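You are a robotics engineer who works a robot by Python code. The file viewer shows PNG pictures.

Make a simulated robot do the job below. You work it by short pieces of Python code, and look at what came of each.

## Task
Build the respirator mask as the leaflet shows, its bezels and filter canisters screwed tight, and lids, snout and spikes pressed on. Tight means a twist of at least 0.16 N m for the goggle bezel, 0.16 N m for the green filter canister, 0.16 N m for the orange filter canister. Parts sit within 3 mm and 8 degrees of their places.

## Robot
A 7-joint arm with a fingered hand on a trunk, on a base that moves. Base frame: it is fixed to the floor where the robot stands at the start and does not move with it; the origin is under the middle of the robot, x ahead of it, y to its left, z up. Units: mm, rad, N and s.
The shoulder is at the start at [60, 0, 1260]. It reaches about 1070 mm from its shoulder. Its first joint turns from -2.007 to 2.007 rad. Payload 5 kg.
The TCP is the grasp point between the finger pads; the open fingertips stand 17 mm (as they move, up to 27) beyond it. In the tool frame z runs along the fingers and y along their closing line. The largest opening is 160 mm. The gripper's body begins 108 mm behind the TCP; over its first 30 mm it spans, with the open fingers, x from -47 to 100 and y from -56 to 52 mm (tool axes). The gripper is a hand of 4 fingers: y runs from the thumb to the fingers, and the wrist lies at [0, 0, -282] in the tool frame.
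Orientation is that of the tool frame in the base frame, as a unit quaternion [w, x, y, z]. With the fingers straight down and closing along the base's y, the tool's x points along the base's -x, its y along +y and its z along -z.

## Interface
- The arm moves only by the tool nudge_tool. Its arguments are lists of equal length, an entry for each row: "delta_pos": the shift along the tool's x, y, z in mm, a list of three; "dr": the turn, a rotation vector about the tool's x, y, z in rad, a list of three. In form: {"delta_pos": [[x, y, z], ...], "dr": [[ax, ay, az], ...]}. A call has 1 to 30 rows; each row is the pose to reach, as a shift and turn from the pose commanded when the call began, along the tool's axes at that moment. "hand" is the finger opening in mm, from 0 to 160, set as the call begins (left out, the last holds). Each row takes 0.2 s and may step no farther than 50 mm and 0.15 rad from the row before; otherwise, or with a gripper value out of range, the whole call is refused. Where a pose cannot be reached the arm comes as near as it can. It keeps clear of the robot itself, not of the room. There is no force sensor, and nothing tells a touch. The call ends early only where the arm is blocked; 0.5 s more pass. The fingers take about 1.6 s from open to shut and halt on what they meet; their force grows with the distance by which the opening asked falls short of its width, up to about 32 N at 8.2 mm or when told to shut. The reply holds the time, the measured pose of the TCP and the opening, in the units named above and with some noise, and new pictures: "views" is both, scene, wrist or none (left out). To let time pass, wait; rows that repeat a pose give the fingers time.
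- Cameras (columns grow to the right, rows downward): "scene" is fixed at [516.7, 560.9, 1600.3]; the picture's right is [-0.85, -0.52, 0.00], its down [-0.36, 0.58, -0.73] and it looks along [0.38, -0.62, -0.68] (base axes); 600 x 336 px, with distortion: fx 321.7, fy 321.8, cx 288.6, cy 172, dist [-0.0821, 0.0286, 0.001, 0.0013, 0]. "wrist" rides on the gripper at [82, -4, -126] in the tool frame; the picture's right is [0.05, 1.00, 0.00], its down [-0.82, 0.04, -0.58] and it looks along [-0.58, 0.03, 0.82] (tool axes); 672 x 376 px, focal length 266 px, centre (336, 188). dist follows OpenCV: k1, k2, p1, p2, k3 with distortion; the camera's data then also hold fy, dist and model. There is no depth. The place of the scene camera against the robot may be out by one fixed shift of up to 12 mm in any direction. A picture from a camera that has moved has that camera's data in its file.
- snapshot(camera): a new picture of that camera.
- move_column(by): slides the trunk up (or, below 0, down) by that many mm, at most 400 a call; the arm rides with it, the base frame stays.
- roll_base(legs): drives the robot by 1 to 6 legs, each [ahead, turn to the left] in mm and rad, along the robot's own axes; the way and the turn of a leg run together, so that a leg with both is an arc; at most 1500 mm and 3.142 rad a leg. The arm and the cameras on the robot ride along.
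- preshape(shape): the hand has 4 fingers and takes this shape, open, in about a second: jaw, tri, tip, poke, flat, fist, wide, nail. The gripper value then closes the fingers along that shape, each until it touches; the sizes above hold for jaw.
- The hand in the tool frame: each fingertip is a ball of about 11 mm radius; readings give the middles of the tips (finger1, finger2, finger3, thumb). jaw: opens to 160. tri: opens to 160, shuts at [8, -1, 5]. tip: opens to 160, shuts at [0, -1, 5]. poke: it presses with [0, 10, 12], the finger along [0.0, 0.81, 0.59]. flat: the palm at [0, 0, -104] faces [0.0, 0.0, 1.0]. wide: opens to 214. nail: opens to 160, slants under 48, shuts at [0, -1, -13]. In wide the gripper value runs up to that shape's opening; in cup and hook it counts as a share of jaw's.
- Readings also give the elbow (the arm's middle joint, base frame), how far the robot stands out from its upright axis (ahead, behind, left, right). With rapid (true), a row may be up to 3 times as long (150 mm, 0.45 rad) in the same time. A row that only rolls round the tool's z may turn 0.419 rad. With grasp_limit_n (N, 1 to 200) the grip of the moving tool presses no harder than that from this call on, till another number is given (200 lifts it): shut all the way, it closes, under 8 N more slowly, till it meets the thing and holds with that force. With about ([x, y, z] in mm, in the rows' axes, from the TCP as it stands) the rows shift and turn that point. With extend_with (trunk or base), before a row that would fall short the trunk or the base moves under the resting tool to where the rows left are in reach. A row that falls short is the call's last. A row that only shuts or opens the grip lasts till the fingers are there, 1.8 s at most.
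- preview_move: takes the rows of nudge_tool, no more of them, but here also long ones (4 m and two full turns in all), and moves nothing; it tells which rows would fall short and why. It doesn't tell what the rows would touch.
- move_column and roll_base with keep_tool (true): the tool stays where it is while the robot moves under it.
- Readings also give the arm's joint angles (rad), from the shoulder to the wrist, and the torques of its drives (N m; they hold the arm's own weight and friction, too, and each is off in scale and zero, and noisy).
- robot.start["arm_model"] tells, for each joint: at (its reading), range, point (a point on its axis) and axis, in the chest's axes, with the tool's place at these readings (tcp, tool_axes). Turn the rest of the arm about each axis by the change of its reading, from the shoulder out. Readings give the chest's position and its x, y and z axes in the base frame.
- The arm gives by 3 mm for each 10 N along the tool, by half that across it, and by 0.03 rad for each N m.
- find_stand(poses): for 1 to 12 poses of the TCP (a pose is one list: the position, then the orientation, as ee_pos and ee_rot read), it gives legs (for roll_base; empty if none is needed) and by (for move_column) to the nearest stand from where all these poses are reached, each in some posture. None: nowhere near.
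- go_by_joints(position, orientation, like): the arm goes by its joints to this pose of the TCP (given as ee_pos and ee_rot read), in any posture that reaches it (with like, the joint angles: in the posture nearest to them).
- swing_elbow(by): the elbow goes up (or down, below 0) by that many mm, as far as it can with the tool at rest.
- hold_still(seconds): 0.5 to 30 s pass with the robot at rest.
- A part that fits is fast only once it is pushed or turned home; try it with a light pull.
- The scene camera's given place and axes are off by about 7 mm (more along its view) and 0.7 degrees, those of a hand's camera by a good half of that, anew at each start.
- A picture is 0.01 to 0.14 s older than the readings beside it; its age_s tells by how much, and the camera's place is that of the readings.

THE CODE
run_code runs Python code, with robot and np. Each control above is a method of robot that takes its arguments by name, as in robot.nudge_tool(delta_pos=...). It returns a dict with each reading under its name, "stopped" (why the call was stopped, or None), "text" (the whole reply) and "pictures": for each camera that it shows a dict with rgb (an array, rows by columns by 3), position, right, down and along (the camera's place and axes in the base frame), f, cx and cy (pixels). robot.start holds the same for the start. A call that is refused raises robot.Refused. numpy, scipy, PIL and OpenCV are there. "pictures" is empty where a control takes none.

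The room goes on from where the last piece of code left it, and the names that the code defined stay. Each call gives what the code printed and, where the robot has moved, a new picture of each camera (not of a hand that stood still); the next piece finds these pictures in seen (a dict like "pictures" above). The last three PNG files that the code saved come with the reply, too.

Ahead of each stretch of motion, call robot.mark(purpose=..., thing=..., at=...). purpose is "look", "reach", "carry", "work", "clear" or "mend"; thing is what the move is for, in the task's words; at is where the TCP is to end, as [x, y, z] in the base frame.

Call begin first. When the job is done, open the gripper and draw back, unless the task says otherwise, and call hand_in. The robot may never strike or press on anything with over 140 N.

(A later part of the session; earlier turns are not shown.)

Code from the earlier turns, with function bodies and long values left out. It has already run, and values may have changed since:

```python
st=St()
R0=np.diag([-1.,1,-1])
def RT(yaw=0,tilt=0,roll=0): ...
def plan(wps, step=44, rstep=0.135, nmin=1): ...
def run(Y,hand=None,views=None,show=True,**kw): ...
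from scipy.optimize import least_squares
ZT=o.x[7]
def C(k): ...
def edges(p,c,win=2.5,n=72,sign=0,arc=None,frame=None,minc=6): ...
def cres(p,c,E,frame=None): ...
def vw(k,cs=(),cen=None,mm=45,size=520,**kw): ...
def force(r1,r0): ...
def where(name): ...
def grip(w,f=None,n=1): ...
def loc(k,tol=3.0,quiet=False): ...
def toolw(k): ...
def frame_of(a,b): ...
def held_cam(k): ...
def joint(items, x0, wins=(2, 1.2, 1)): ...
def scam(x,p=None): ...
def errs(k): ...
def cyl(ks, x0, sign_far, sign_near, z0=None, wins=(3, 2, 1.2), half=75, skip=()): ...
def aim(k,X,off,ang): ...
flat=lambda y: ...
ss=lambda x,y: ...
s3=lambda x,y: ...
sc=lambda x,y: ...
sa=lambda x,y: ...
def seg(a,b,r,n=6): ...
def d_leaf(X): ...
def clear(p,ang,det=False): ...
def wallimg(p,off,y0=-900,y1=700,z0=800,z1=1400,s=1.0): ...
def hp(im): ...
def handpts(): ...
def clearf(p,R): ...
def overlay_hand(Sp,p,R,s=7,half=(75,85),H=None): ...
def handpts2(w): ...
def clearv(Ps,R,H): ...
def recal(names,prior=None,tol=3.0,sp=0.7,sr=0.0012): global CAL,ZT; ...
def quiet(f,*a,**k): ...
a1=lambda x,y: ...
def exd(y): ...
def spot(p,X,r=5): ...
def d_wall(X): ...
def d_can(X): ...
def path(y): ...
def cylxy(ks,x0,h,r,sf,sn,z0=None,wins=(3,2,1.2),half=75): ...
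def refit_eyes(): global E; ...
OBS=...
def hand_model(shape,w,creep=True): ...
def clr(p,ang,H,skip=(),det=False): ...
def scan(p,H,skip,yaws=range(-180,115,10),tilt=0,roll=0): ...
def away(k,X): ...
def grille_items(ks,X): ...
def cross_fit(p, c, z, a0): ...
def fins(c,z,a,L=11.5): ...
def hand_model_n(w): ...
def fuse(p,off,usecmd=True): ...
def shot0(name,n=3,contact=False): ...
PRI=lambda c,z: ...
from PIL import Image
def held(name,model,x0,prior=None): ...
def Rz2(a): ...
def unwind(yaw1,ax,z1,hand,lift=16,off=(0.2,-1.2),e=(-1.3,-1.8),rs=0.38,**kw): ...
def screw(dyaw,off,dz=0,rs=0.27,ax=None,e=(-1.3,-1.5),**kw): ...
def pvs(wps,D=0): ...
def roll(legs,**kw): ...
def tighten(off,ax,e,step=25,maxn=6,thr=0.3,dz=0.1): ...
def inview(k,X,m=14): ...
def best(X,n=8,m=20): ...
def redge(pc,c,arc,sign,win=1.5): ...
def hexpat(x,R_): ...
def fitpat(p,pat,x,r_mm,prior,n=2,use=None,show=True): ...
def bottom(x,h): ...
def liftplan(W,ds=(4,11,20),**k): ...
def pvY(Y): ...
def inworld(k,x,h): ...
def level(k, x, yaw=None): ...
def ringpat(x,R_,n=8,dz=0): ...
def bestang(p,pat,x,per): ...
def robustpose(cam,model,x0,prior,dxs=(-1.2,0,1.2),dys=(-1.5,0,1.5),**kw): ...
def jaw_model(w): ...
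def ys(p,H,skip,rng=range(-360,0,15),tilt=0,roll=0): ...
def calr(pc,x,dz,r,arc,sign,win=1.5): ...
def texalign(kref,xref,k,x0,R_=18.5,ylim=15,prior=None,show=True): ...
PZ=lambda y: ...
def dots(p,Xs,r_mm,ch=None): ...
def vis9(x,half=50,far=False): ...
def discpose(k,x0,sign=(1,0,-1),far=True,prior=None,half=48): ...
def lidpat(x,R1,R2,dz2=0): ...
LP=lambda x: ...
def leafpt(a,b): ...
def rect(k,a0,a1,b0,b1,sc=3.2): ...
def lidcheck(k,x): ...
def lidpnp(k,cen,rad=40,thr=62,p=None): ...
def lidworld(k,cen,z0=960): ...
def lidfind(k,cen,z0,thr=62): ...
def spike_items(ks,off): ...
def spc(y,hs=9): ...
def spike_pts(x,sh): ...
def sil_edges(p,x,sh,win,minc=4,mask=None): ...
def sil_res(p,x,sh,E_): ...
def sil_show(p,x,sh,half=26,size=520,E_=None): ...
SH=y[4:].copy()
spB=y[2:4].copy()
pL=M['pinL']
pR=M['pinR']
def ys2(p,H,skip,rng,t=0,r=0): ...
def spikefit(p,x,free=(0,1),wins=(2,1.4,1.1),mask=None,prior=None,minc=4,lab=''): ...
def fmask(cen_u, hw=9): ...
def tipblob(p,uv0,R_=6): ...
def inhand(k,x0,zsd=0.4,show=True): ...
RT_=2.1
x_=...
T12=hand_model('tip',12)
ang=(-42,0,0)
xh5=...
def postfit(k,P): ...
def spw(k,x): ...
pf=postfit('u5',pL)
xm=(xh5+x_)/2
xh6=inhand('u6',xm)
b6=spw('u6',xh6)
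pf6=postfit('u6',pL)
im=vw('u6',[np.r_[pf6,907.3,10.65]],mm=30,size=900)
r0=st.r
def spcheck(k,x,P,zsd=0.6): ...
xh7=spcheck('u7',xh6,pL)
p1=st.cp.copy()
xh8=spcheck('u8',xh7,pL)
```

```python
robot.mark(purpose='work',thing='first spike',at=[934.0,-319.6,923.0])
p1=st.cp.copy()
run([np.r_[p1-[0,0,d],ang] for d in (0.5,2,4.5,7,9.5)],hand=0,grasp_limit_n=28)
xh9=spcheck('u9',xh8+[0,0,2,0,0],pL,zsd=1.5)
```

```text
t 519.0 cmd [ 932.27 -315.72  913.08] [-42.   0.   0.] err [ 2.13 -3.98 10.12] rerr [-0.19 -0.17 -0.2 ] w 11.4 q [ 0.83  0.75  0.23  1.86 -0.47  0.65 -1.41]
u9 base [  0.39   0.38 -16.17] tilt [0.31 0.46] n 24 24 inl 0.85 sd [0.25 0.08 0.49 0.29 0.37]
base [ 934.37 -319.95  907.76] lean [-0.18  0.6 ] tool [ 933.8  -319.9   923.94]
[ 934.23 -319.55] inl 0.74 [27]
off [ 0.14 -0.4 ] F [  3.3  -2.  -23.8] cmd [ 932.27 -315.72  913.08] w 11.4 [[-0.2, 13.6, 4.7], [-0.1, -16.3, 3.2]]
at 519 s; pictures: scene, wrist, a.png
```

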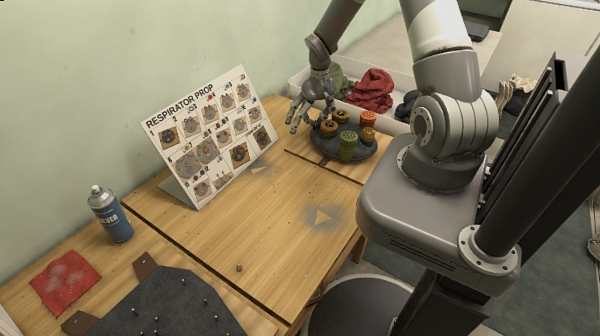

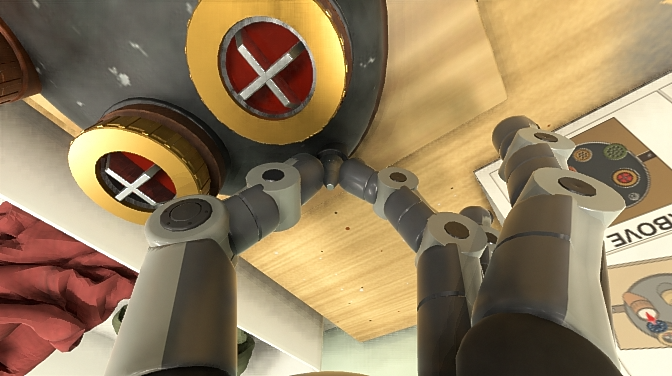

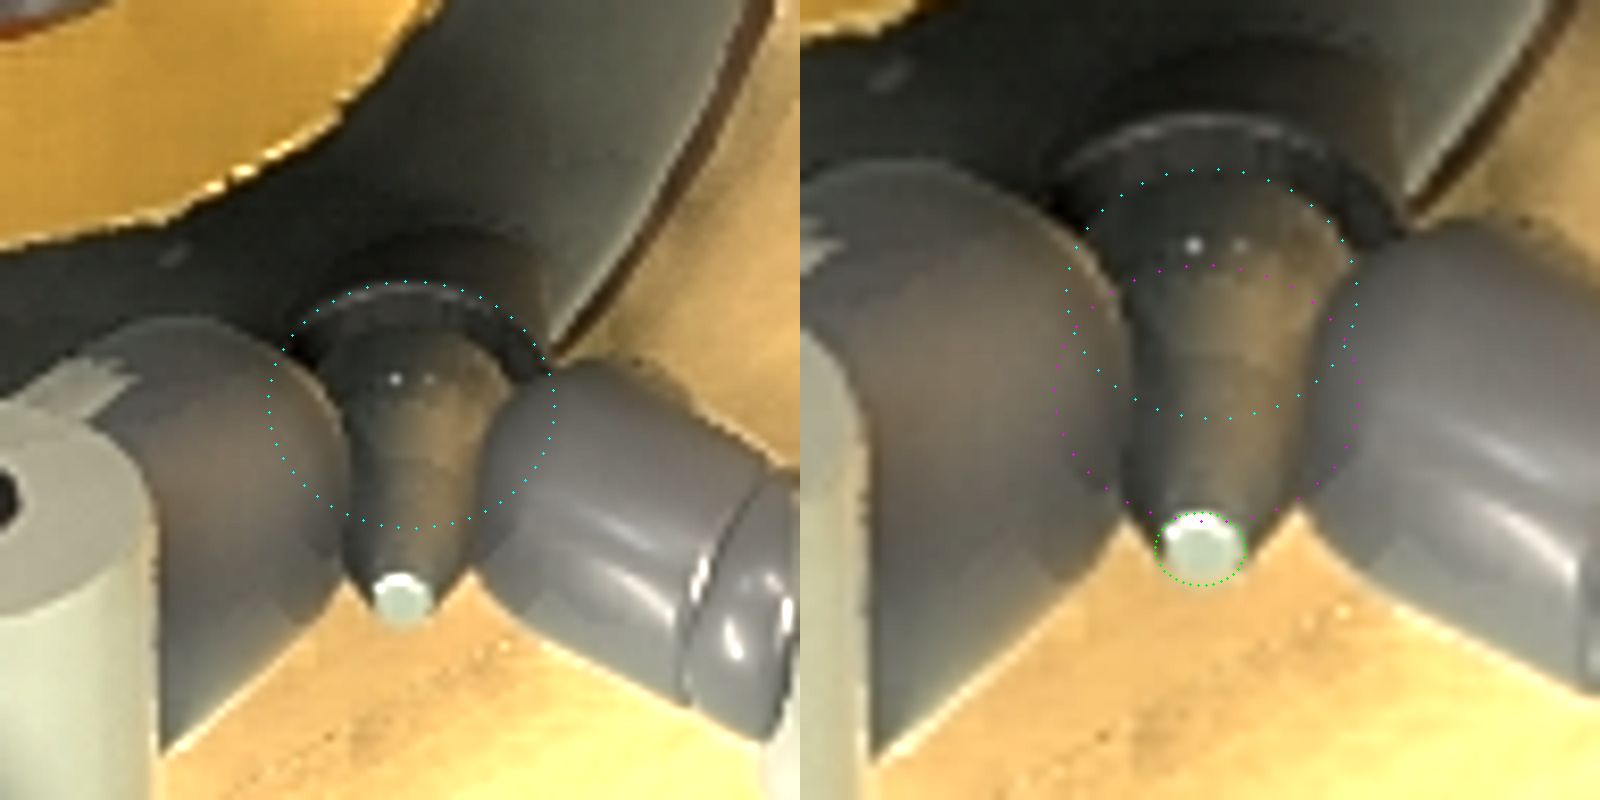

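```python
run([np.r_[p1-[0,0,d],ang] for d in (12.5,15.5,18)],show=False)
print('press',force(st.r,r0)[0].round(1),st.p,st.r['fingertips'])
xh10=spcheck('u10',xh9,pL,zsd=1.5)
```

```text
press [  5.6  -2.9 -42.6] [ 934.4 -320.6  922.5] [[29.7, 94.9, 4.9], [0.1, 14.9, 3.7], [-30.5, 95.3, 4.9], [0.5, -14.7, 1.0]]
u10 base [  0.41   1.4  -14.62] tilt [1.19 0.91] n 23 24 inl 0.8 sd [0.29 0.11 0.57 0.34 0.45]
base [ 934.68 -319.72  907.56] lean [-0.6  -0.15] tool [ 933.37 -320.36  922.18]
[ 934.12 -319.43] inl 0.96 [24]
off [ 0.56 -0.29] F [  5.6  -2.9 -42.6] cmd [ 932.27 -315.72  904.58] w 15.3 [[0.1, 14.9, 3.7], [0.5, -14.7, 1.0]]
at 520 s; pictures: scene, wrist, a.png
```

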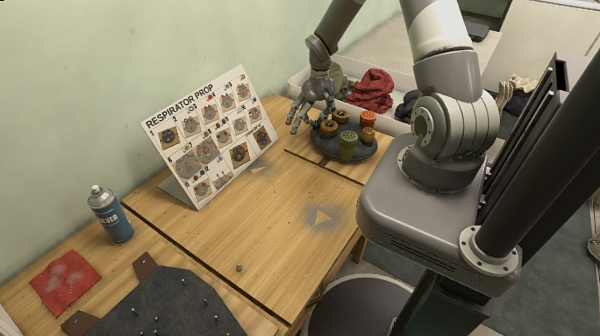

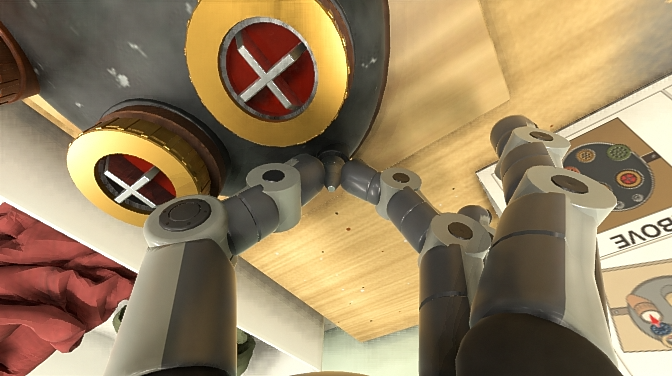

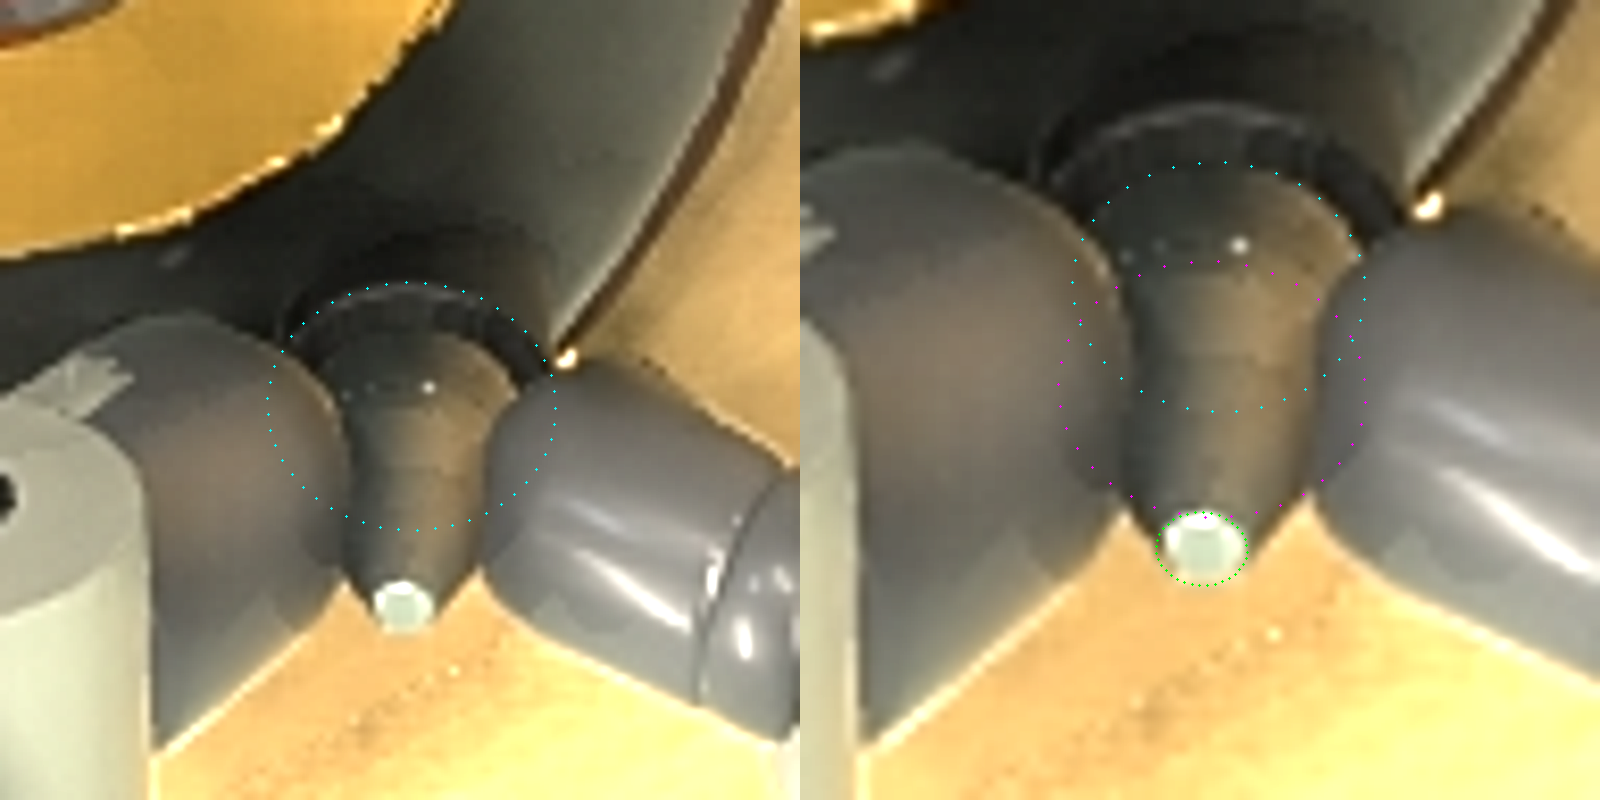

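```python
run([np.r_[p1[0]+0.3,p1[1],zz,ang] for zz in (911,918,922,924.2,925.8)],hand=0,grasp_limit_n=16)
xh11=spcheck('u11',xh8,pL,zsd=1.5)
```

```text
t 521.1 cmd [ 932.57 -315.72  925.8 ] [-42.   0.   0.] err [ 2.63 -3.38  0.7 ] rerr [-0.07  0.15 -0.31] w 12.1 q [ 0.83  0.74  0.23  1.86 -0.47  0.67 -1.42]
u11 base [  0.54   0.21 -17.63] tilt [ 0.63 -0.02] n 24 24 inl 0.9 sd [0.26 0.1  0.51 0.33 0.38]
base [ 934.31 -319.68  908.23] lean [-0.47  0.51] tool [ 933.83 -319.45  925.86]
[ 934.23 -319.4 ] inl 0.75 [32]
off [ 0.08 -0.28] F [-0.1 -0.4  2.9] cmd [ 932.57 -315.72  925.8 ] w 12.1 [[-0.1, 14.1, 4.6], [-0.8, -16.2, 3.1]]
at 521 s; pictures: scene, wrist, a.png
```

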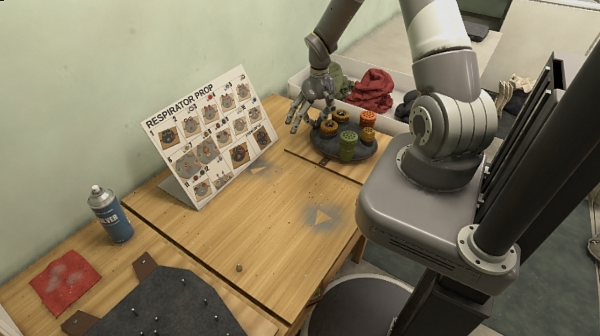

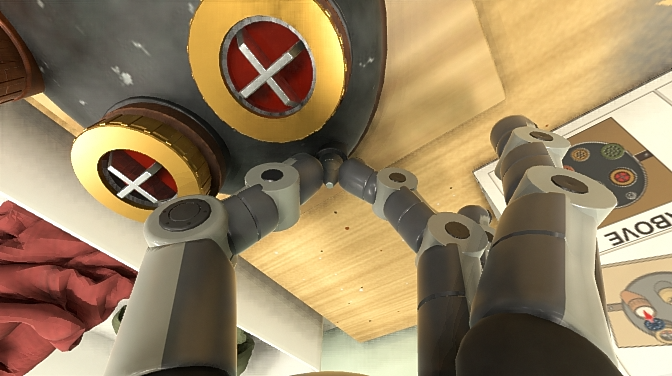

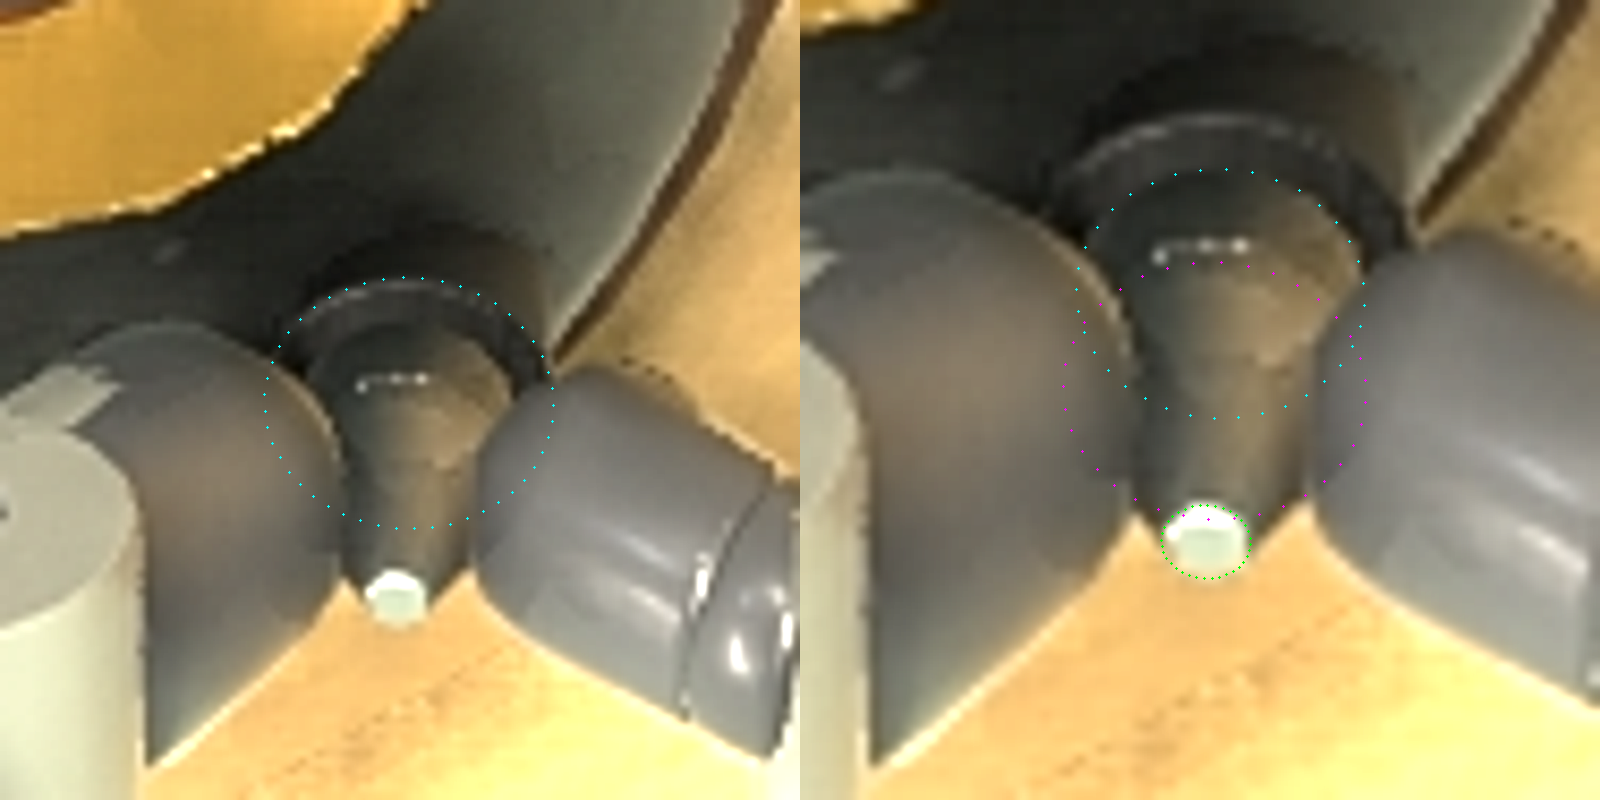

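```python
def tipz(k,P):
    import io,contextlib
    with contextlib.redirect_stdout(io.StringIO()): pf=postfit(k,P)
    p=C(k);c=np.r_[pf,930.6,RT_]
    for w_ in (2.5,1.4,1.1):
        E_=edges(p,c,w_,n=24,sign=(0,0,-1),minc=4)
        yv_=p['right'].copy();yv_[2]=0;yv_/=np.linalg.norm(yv_)
        o=least_squares(lambda y:cres(p,np.r_[np.r_[pf,y[0]]+yv_*y[1],RT_],E_),[c[2],0],loss='cauchy',f_scale=0.35);c=np.r_[np.r_[pf,o.x[0]]+yv_*o.x[1],RT_]
    return o.x.round(2)
run([np.r_[st.cp+[0,0,1.4],ang]])
xh12=spcheck('u12',xh11,pL,zsd=1.5)
for k in('u8','u9','u10','u11','u12'): print(k,tipz(k,pL))
```

```text
t 521.6 cmd [ 932.57 -315.72  927.2 ] [-42.   0.   0.] err [ 1.83 -3.48 -0.2 ] rerr [-0.07  0.15 -0.31] w 11.4 q [ 0.83  0.74  0.23  1.86 -0.47  0.67 -1.42]
u12 base [  0.51   0.14 -18.77] tilt [ 0.91 -0.2 ] n 24 24 inl 0.83 sd [0.25 0.09 0.51 0.31 0.37]
base [ 934.41 -319.71  908.18] lean [-0.8   0.44] tool [ 934.   -319.44  926.95]
[ 934.14 -319.55] inl 0.89 [27]
off [ 0.26 -0.16] F [-0.  -0.5  4.3] cmd [ 932.57 -315.72  927.2 ] w 11.4 [[1.2, 13.4, 3.9], [-0.8, -16.2, 3.1]]
u8 [931.84  -0.25]
u9 [931.73  -0.28]
u10 [931.93  -0.3 ]
u11 [931.93  -0.34]
u12 [931.87  -0.25]
at 522 s; pictures: scene, wrist, a.png
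```

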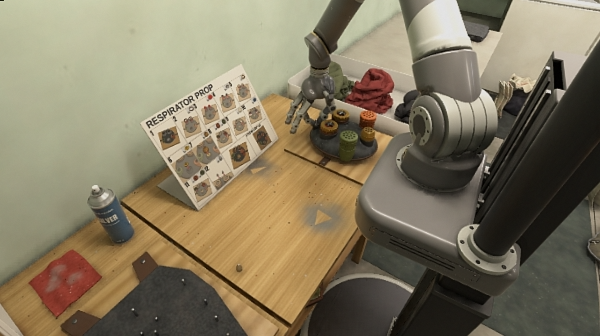

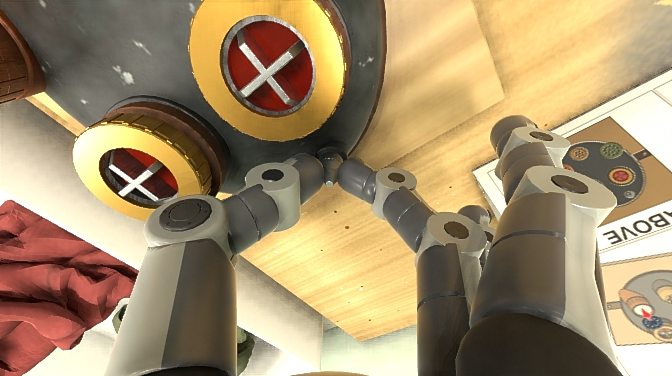

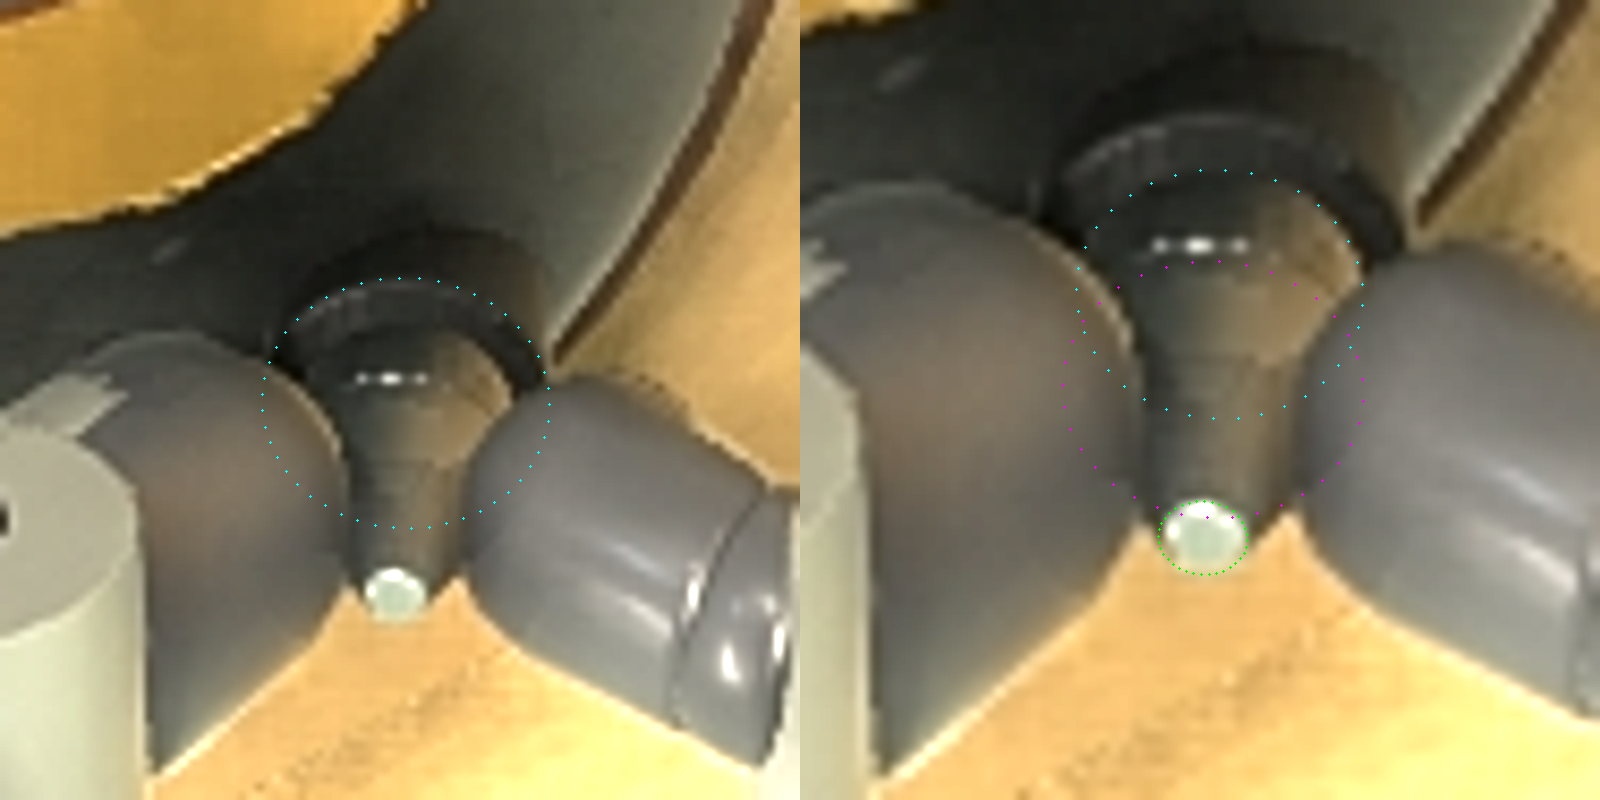

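```python
OBS['spL']=(*pL[:2],8,918);OBS['spL_t']=(*pL[:2],4,932)
T28=hand_model('tip',28)
for nm,sx in(('f1',30),('f3',-30)): T28[nm]=np.vstack([T28[nm],seg((sx,96,4),(sx,92,-27),10.2),seg((sx,113,-5),(sx,100,-32),10.2)])
ang0=(-42,0,0);ang=(-146,0,0)
tg=np.r_[spB,890]-RT(*ang)@R0@np.array([0.2,-1,0])-np.array([0.8,-4,0])
c1=st.cp-[0,0,1.5];cp0=st.cp.copy();st.cp=c1.copy()
W=[(c1+[0,0,18],ang0),(c1+[0,6,48],(-43,0,0)),((915,-200,990),(-62,0,0)),((870,90,960),(-120,0,0)),(tg+[2,-18,16],(-144,0,0)),(tg,ang)]
Y=plan(W);st.cp=cp0
cl=[clr(y[:3]+[1,-4,1],y[3:],T28,skip=('pinL',)) for y in Y];print(cl)
print(clr((*spB,857.7),ang,T28,skip=('spikeB',)))
if min(c_[0] for c_ in cl[2:])>14 and pvY(Y):
    robot.mark(purpose='clear',thing='first spike',at=[float(c1[0]),float(c1[1]),975.0])
    run([np.r_[c1,ang0]]*3,hand=27,grasp_limit_n=200,show=False);print(st.w,st.r['fingertips'])
    robot.mark(purpose='reach',thing='second spike',at=[float(tg[0]),float(tg[1]),858.0])
    run(Y);print(st.r['fingertips'])
    where('w1');loc('w1')
    xs1,E_=spikefit(C('w1'),np.r_[spB,ZT,0,0])
```

```text
[(12.3, 'f2-spL_t'), (22.2, 'th-neckL'), (26.1, 'th-neckL'), (45.8, 'th-neckL'), (79.5, 'th-neckL'), (89.4, 'f3-leaf'), (94.4, 'f3-leaf'), (100.7, 'f3-leaf'), (103.8, 'f1-leaf'), (106.2, 'f1-leaf'), (110.4, 'f1-leaf'), (116.3, 'f1-leaf'), (122.7, 'f1-leaf'), (86.4, 'th-spikeB'), (50.5, 'th-spikeB'), (24.9, 'th-spikeB'), (15.7, 'th-spikeB')]
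(21.8, 'th-board2')
17 every row is in reach
26.6 [[30.8, 109.1, -1.6], [-0.3, 22.8, 5.7], [-29.9, 108.4, -1.6], [0.1, -23.9, 3.9]]
t 526.5 cmd [846.71 262.65 890.  ] [-146.    0.    0.] err [ 0.89 -5.45  0.3 ] rerr [-0.07  0.22 -0.17] w 26.0 q [-0.78  0.67 -0.13  2.18  0.17  0.36  1.32]
[[29.9, 124.9, -16.0], [0.3, 24.4, 7.8], [-30.5, 122.6, -13.3], [0.9, -25.8, 3.8]]
w1 tool [846.56 259.13 890.65] err [-0.15 -3.52  0.65] rerr [-0.2   0.25 -0.15] w 26.0 tips [[0.3, 24.4, 7.8], [0.9, -25.8, 3.8]] tau [-0.73, -22.59, -1.56, -5.05, -0.05, -0.02, -0.03]
loc w1 7 [-0.02  0.01  0.03] [0.51 0.46 0.53] med 0.3
 spike [846.85 258.47 840.62] [0. 0.] n 67 inl 0.49 sd [0.1  0.08]
at 526 s; pictures: scene, wrist
```

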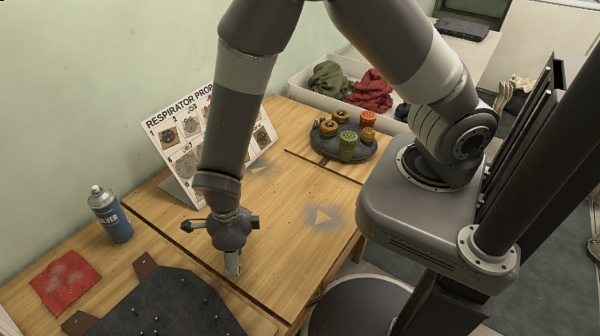

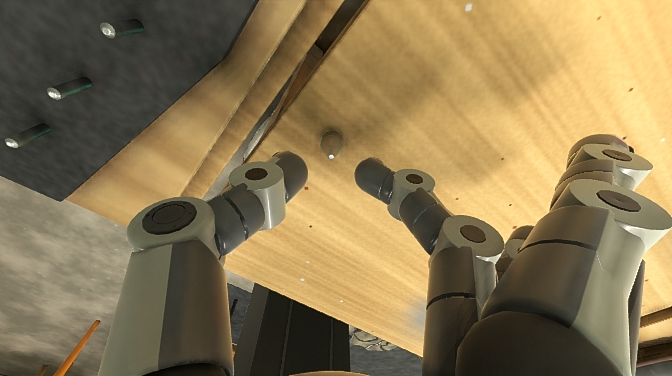

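```python
xs1b,E_=spikefit(C('w1'),np.r_[846.9,258.8,ZT,0,0],wins=(1.5,1.2,1.0))
p3=aim('w1',[*(xs1b[:2]+spB)/2,850],[0.2,-0.3,0],ang);p3[2]=858.0-errs('w1')[0][2];print(p3)
run([np.r_[st.cp+(p3-st.cp)*np.array([min(1,2*f_),min(1,2*f_),f_]),ang] for f_ in (0.15,0.42,0.7,0.9,1)])
where('w2');loc('w2')
xs2,E_=spikefit(C('w2'),xs1b);tp,tR=toolw('w2');hb=(tR@R0).T@(xs2[:3]-tp);print('held',hb,tp,st.r['fingertips'])
Image.fromarray(sil_show(C('w2'),xs2,SH,half=45,size=900,E_=E_)).save('a.png')
```

```text
spike [846.81 258.46 840.62] [0. 0.] n 61 inl 0.59 sd [0.09 0.07]
[846.77 261.91 856.79]
t 527.7 cmd [846.77 261.91 856.79] [-146.    0.    0.] err [ 0.43 -3.91  1.01] rerr [-0.07  0.22 -0.03] w 26.1 q [-0.75  0.76 -0.09  2.16  0.21  0.28  1.32]
w2 tool [847.18 259.14 858.34] err [ 0.41 -2.77  1.55] rerr [-0.1   0.32  0.05] w 26.1 tips [[-0.2, 23.4, 6.4], [0.9, -25.8, 3.8]] tau [-0.09, -22.02, -1.52, -4.26, -0.01, -0.14, 0.02]
loc w2 4 [ 0.05 -0.03 -0.03] [ 0.19 -0.16  0.71] med 0.37
 spike [846.91 259.31 840.62] [0. 0.] n 84 inl 0.58 sd [0.07 0.06]
held [  0.22  -0.4  -18.35] [847.41 259.11 858.98] [[29.9, 124.9, -16.0], [-0.2, 23.4, 6.4], [-30.5, 122.6, -13.3], [0.9, -25.8, 3.8]]
at 528 s; pictures: scene, wrist, a.png
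```

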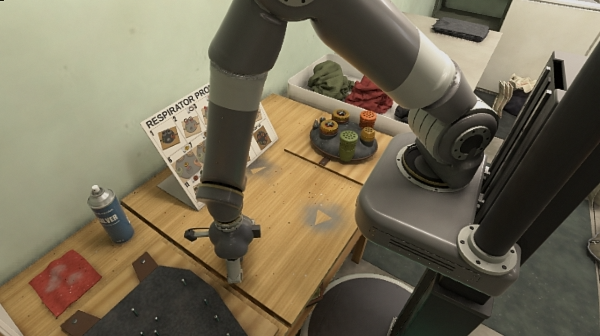

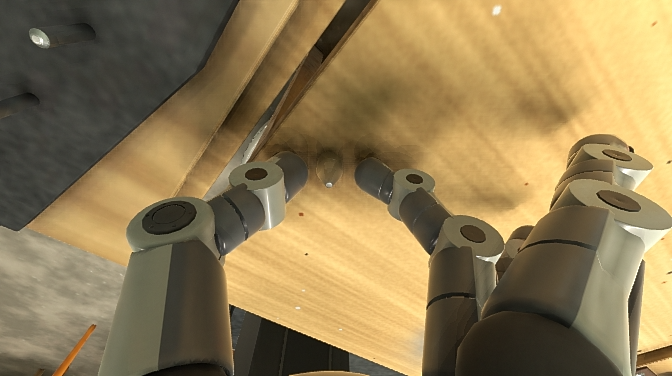

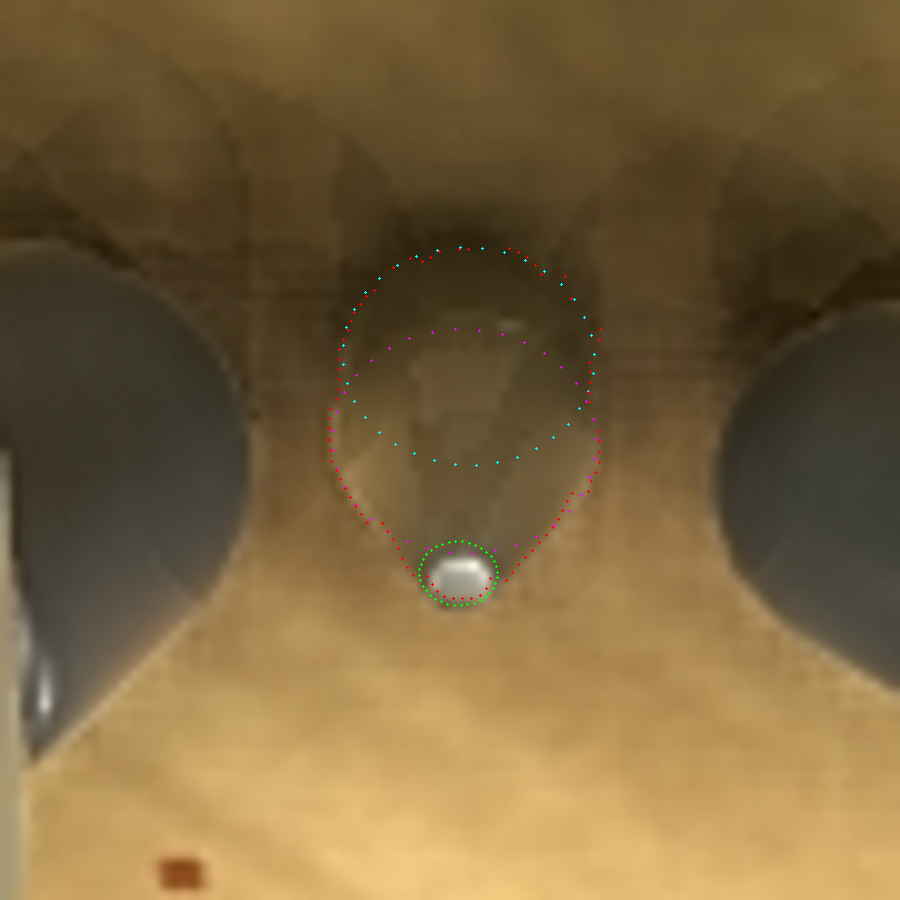

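```python
run([np.r_[st.cp-[0,0,0.5],ang]],show=False)
grip(0,5,n=1);print(st.r['fingertips'])
robot.mark(purpose='carry',thing='second spike',at=[930.9,-369.5,925.0])
run([np.r_[st.cp+[0,0,d],ang] for d in (3,8,14)]);print(st.r['fingertips'])
where('w3');loc('w3')
CX0=0.3
xg=inhand('w3',np.r_[0.3,0,-18,0,0],zsd=0.6)
Image.fromarray(np.clip(sil_show(held_cam('w3'),xg,SH,half=35,size=900)*1.4,0,255).astype(np.uint8)).save('a.png')
```

```text
grip t 528.8 w 13.6 tips [[-0.2, 16.2, 7.7], [0.2, -19.7, 4.2]]
[[29.9, 124.9, -16.0], [-0.2, 16.2, 7.7], [-30.5, 122.6, -13.3], [0.2, -19.7, 4.2]]
t 530.0 cmd [846.77 261.91 870.29] [-146.    0.    0.] err [ 1.13 -3.71  0.91] rerr [-0.03  0.11  0.08] w 9.2 q [-0.76  0.72 -0.1   2.17  0.2   0.31  1.31]
[[29.8, 106.1, -0.6], [0.4, 14.6, 6.5], [-29.8, 109.1, -1.5], [0.2, -17.8, 3.9]]
w3 tool [847.57 259.17 871.14] err [ 0.79 -2.74  0.85] rerr [-0.06  0.12  0.2 ] w 9.2 tips [[0.4, 14.6, 6.5], [0.2, -17.8, 3.9]] tau [-0.96, -22.61, -1.99, -5.0, -0.12, 0.08, 0.04]
loc w3 9 [ 0.03 -0.01 -0.15] [ 0.78 -0.35  0.21] med 0.19
w3 base [  0.24  -0.54 -16.98] tilt [0.16 0.79] n 25 15 inl 0.82 sd [0.28 0.08 0.56 0.47 0.5 ]
at 530 s; pictures: scene, wrist, a.png
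```

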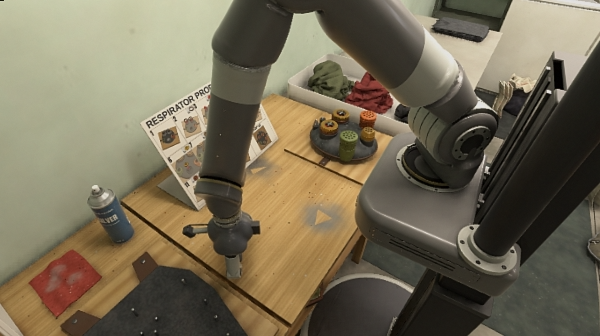

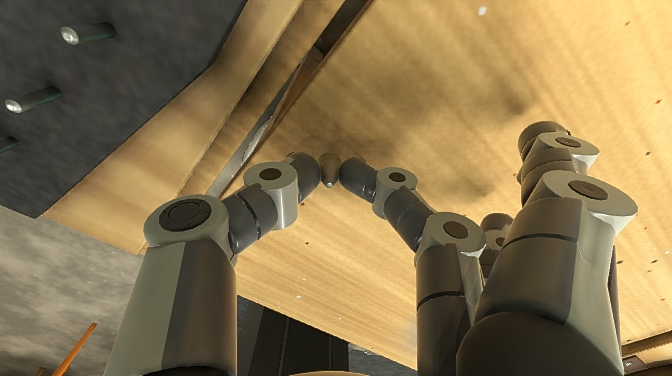

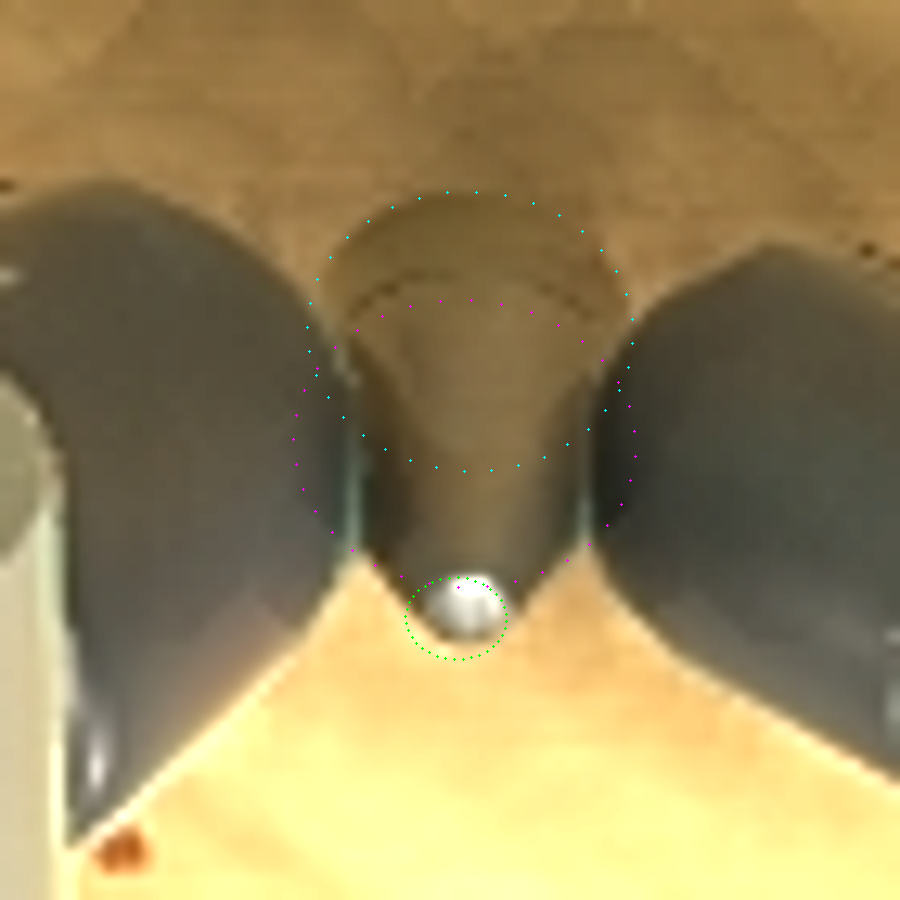

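```python
OBS.pop('spikeB',None)
xg=np.r_[0.25,-0.5,-17.6,0,0]
tg=np.r_[pR[:2],920.5]-RT(*ang)@R0@xg[:3]-np.array([1.2,-3.8,1.0]);print(tg)
W=[((850,255,895),ang),((868,150,940),ang),((900,-80,982),ang),((930,-310,988),ang),(tg+[0,3,28],ang),(tg,ang)]
Y=plan(W,step=40)
cl=[clr(y[:3]+[1,-4,1],y[3:],T12) for y in Y];print(cl)
if min(c_[0] for c_ in cl[:-2])>15 and pvY(Y):
    run(Y)
    where('w4');loc('w4')
    xg4=inhand('w4',xg);b4=spw('w4',xg4);pf=postfit('w4',pR);print('off',b4[:2]-pf)
    Image.fromarray(np.clip(np.hstack([vw('w4',[np.r_[pf,907.3,10.65]],mm=30,size=800),sil_show(held_cam('w4'),xg4,SH,half=35,size=800)])*1.3,0,255).astype(np.uint8)).save('a.png')
```

```text
[ 930.21 -365.97  937.1 ]
[(44.7, 'th-board2'), (81.5, 'th-board2'), (118.3, 'th-board2'), (133.6, 'f1-leaf'), (132.2, 'f1-leaf'), (130.7, 'f1-leaf'), (128.9, 'f1-leaf'), (126.5, 'f1-leaf'), (123.5, 'f1-leaf'), (98.3, 'f3-neckL'), (75.1, 'f3-neckL'), (57.1, 'f3-neckL'), (51.2, 'f3-spL_t'), (48.1, 'f3-spL_t'), (39.8, 'th-neckL'), (30.5, 'th-neckL'), (30.4, 'th-neckL'), (20.7, 'th-neckR'), (11.5, 'th-pinR_k')]
19 every row is in reach
t 534.3 cmd [ 930.21 -365.97  937.1 ] [-146.    0.    0.] err [ 2.19 -4.83  2.2 ] rerr [-0.18  0.19  0.08] w 9.3 q [ 0.59  0.76 -0.16  1.76 -0.02  0.74 -0.07]
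w4 tool [ 932.78 -368.91  938.75] err [ 2.57 -2.93  1.65] rerr [-0.1   0.1   0.08] w 9.3 tips [[0.2, 14.1, 6.2], [0.2, -17.8, 3.9]] tau [-0.81, -27.73, -2.68, -8.51, 0.03, -0.11, 0.04]
loc w4 6 [0.01 0.02 0.04] [ 0.05 -0.04 -0.18] med 0.16
w4 base [  0.19  -0.53 -18.16] tilt [-2.    0.69] n 24 24 inl 0.83 sd [0.25 0.08 0.52 0.39 0.42]
base [ 932.33 -368.66  920.42] lean [ 1.58 -1.93] tool [ 932.82 -368.97  938.58]
[ 930.95 -369.68] inl 0.82 [34]
off [1.37 1.02]
at 534 s; pictures: scene, wrist, a.png
```

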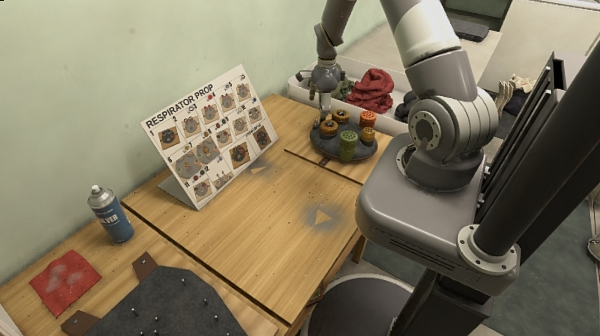

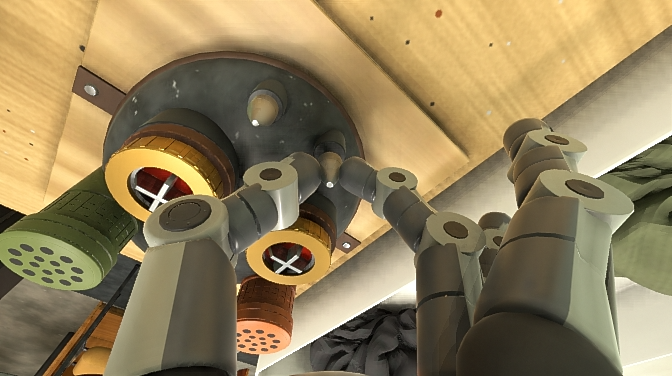

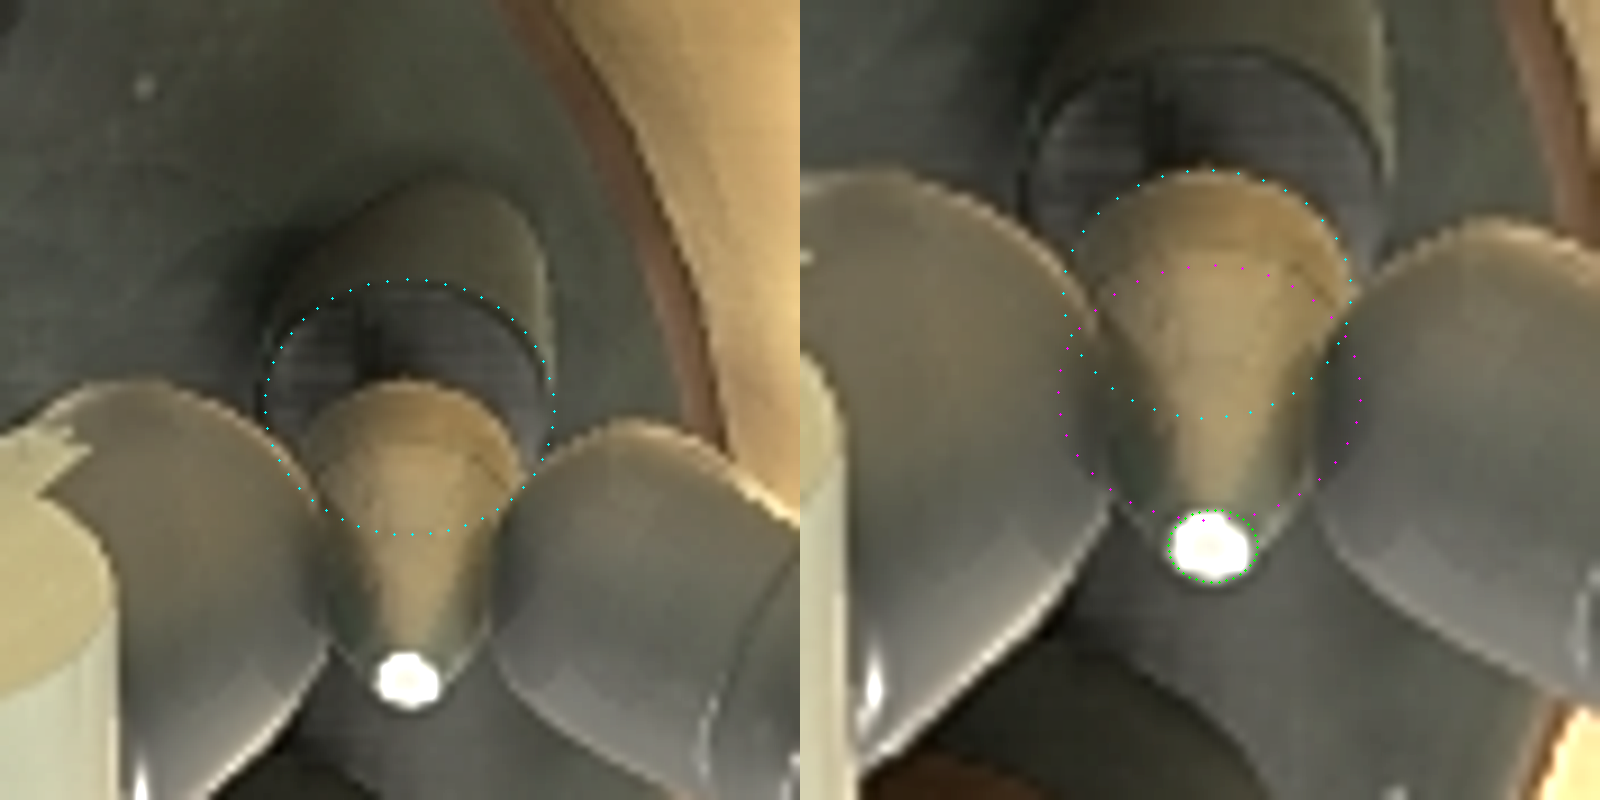

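```python
xm=xg4.copy();xm[3:]-=np.radians([0.3,0.6])
ang=level('w4',xm,-146);print(ang)
p1=aim('w4',[*(pf+pR[:2])/2,916.2],xg4[:3],ang);print(p1,clr(p1+[2.5,-3,-8],ang,T28,skip=('pinR',),det=14))
run([np.r_[p1+[0,0,1.5],ang],np.r_[p1,ang]])
where('w5');loc('w5');xg5=inhand('w5',xg4);b5=spw('w5',xg5);pf5=postfit('w5',pR);print('off',b5[:2]-pf5)
Image.fromarray(np.clip(np.hstack([vw('w5',[np.r_[pf5,907.3,10.65]],mm=30,size=800),sil_show(held_cam('w5'),xg5,SH,half=35,size=800)])*1.3,0,255).astype(np.uint8)).save('a.png')
```

```text
(-146, np.float64(-0.05847675162547036), np.float64(2.288783455620862))
[ 928.4  -366.31  932.89] {'th-neckL': 8.7, 'th-ringL': 13.7, 'th-pinL': 13.3, 'th-spL': 13.0, 'th-spL_t': 13.9}
t 535.1 cmd [ 928.4  -366.31  932.89] [-146.     -0.06    2.29] err [ 2.8  -3.89  0.71] rerr [-0.01  0.4   0.07] w 9.3 q [ 0.59  0.75 -0.16  1.79  0.    0.67 -0.05]
w5 tool [ 930.74 -369.88  933.45] err [ 2.35 -3.57  0.56] rerr [-0.11  0.4   0.05] w 9.3 tips [[0.2, 14.1, 6.2], [0.2, -17.8, 3.9]] tau [-0.87, -27.05, -2.25, -8.75, -0.04, -0.18, 0.03]
loc w5 4 [0.05 0.06 0.02] [-0.19  0.41  0.47] med 0.35
w5 base [  0.26  -0.52 -18.33] tilt [-2.06  0.78] n 24 24 inl 0.87 sd [0.19 0.08 0.37 0.36 0.38]
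base [ 930.21 -369.71  915.61] lean [ 0.55 -0.2 ] tool [ 930.44 -369.38  933.94]
[ 931.07 -369.73] inl 0.83 [30]
off [-0.85  0.02]
at 535 s; pictures: scene, wrist, a.png
```

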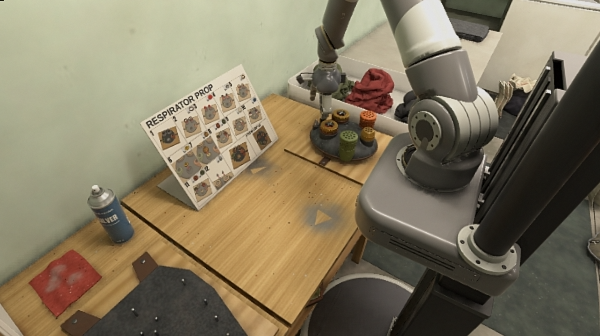

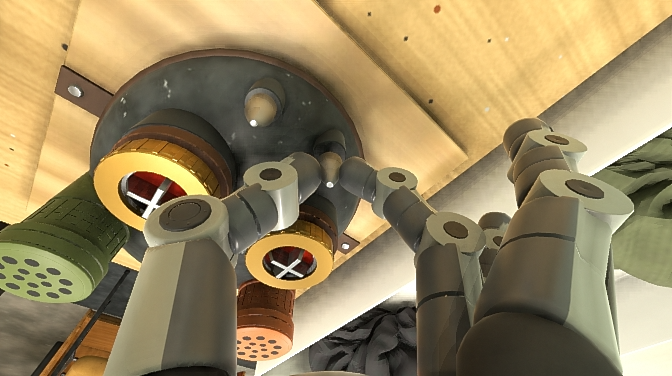

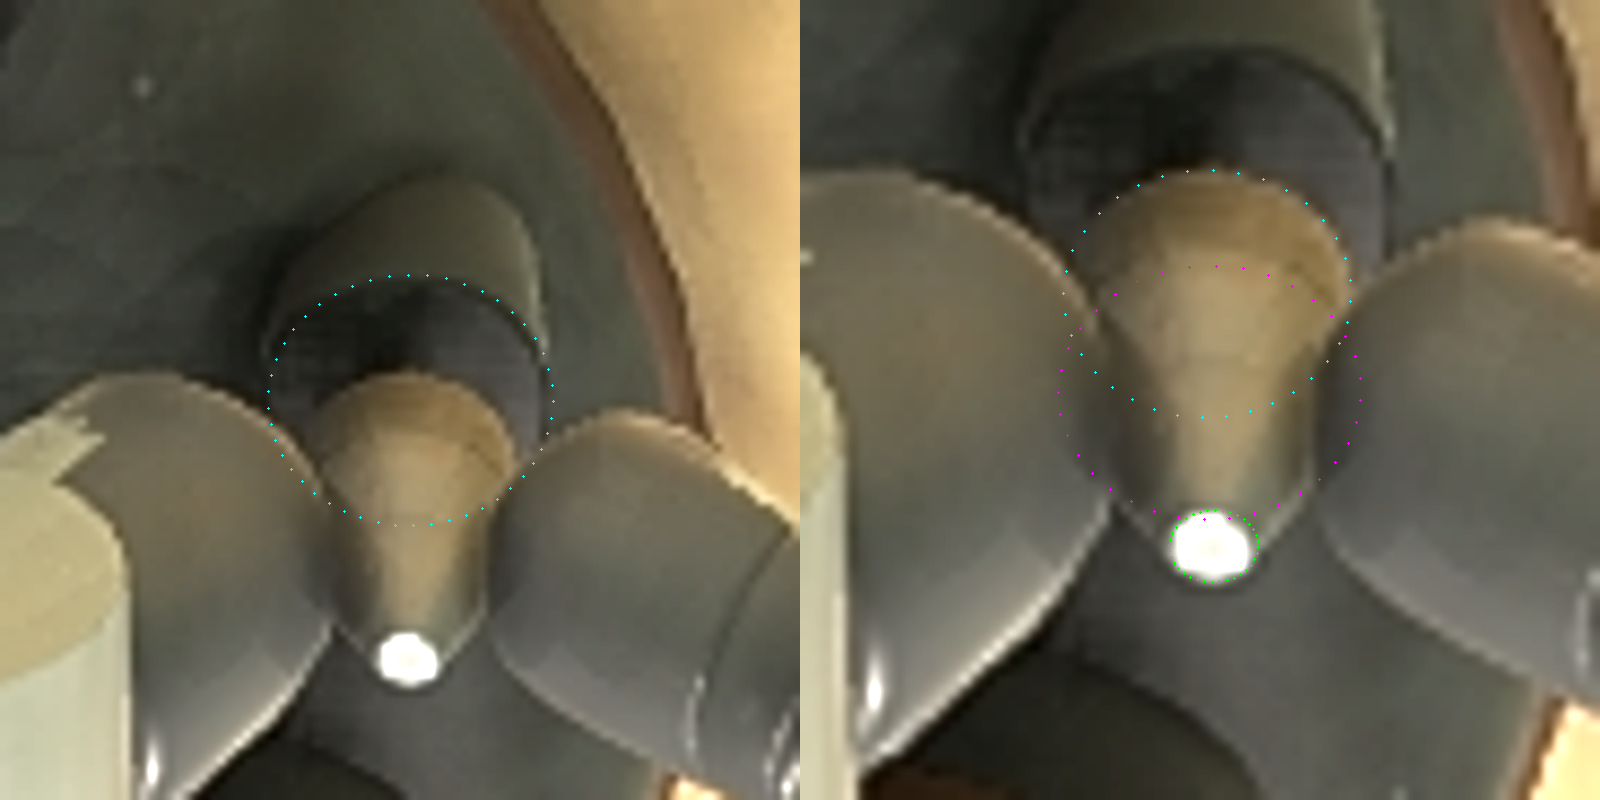

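```python
r0=st.r;p1=st.cp+[0.65,-0.1,0]
run([np.r_[p1-[0,0,d],ang] for d in (0,1.3,2.6,3.8,4.8)])
xg6=spcheck('w6',xg5,pR)
```

```text
t 536.4 cmd [ 929.05 -366.41  928.09] [-146.     -0.06    2.29] err [ 0.55 -4.09  1.91] rerr [-0.12  0.36  0.07] w 9.3 q [ 0.59  0.76 -0.16  1.79  0.01  0.66 -0.05]
w6 base [  0.32  -0.55 -18.48] tilt [-2.14  0.95] n 24 24 inl 0.87 sd [0.24 0.07 0.49 0.36 0.41]
base [ 930.43 -369.92  911.33] lean [ 0.35 -0.44] tool [ 930.69 -369.6   929.82]
[ 930.82 -369.81] inl 0.76 [33]
off [-0.39 -0.11] F [ 0.  -0.2 -0.3] cmd [ 929.05 -366.41  928.09] w 9.3 [[0.2, 14.1, 6.2], [0.2, -17.8, 3.9]]
at 536 s; pictures: scene, wrist, a.png
```

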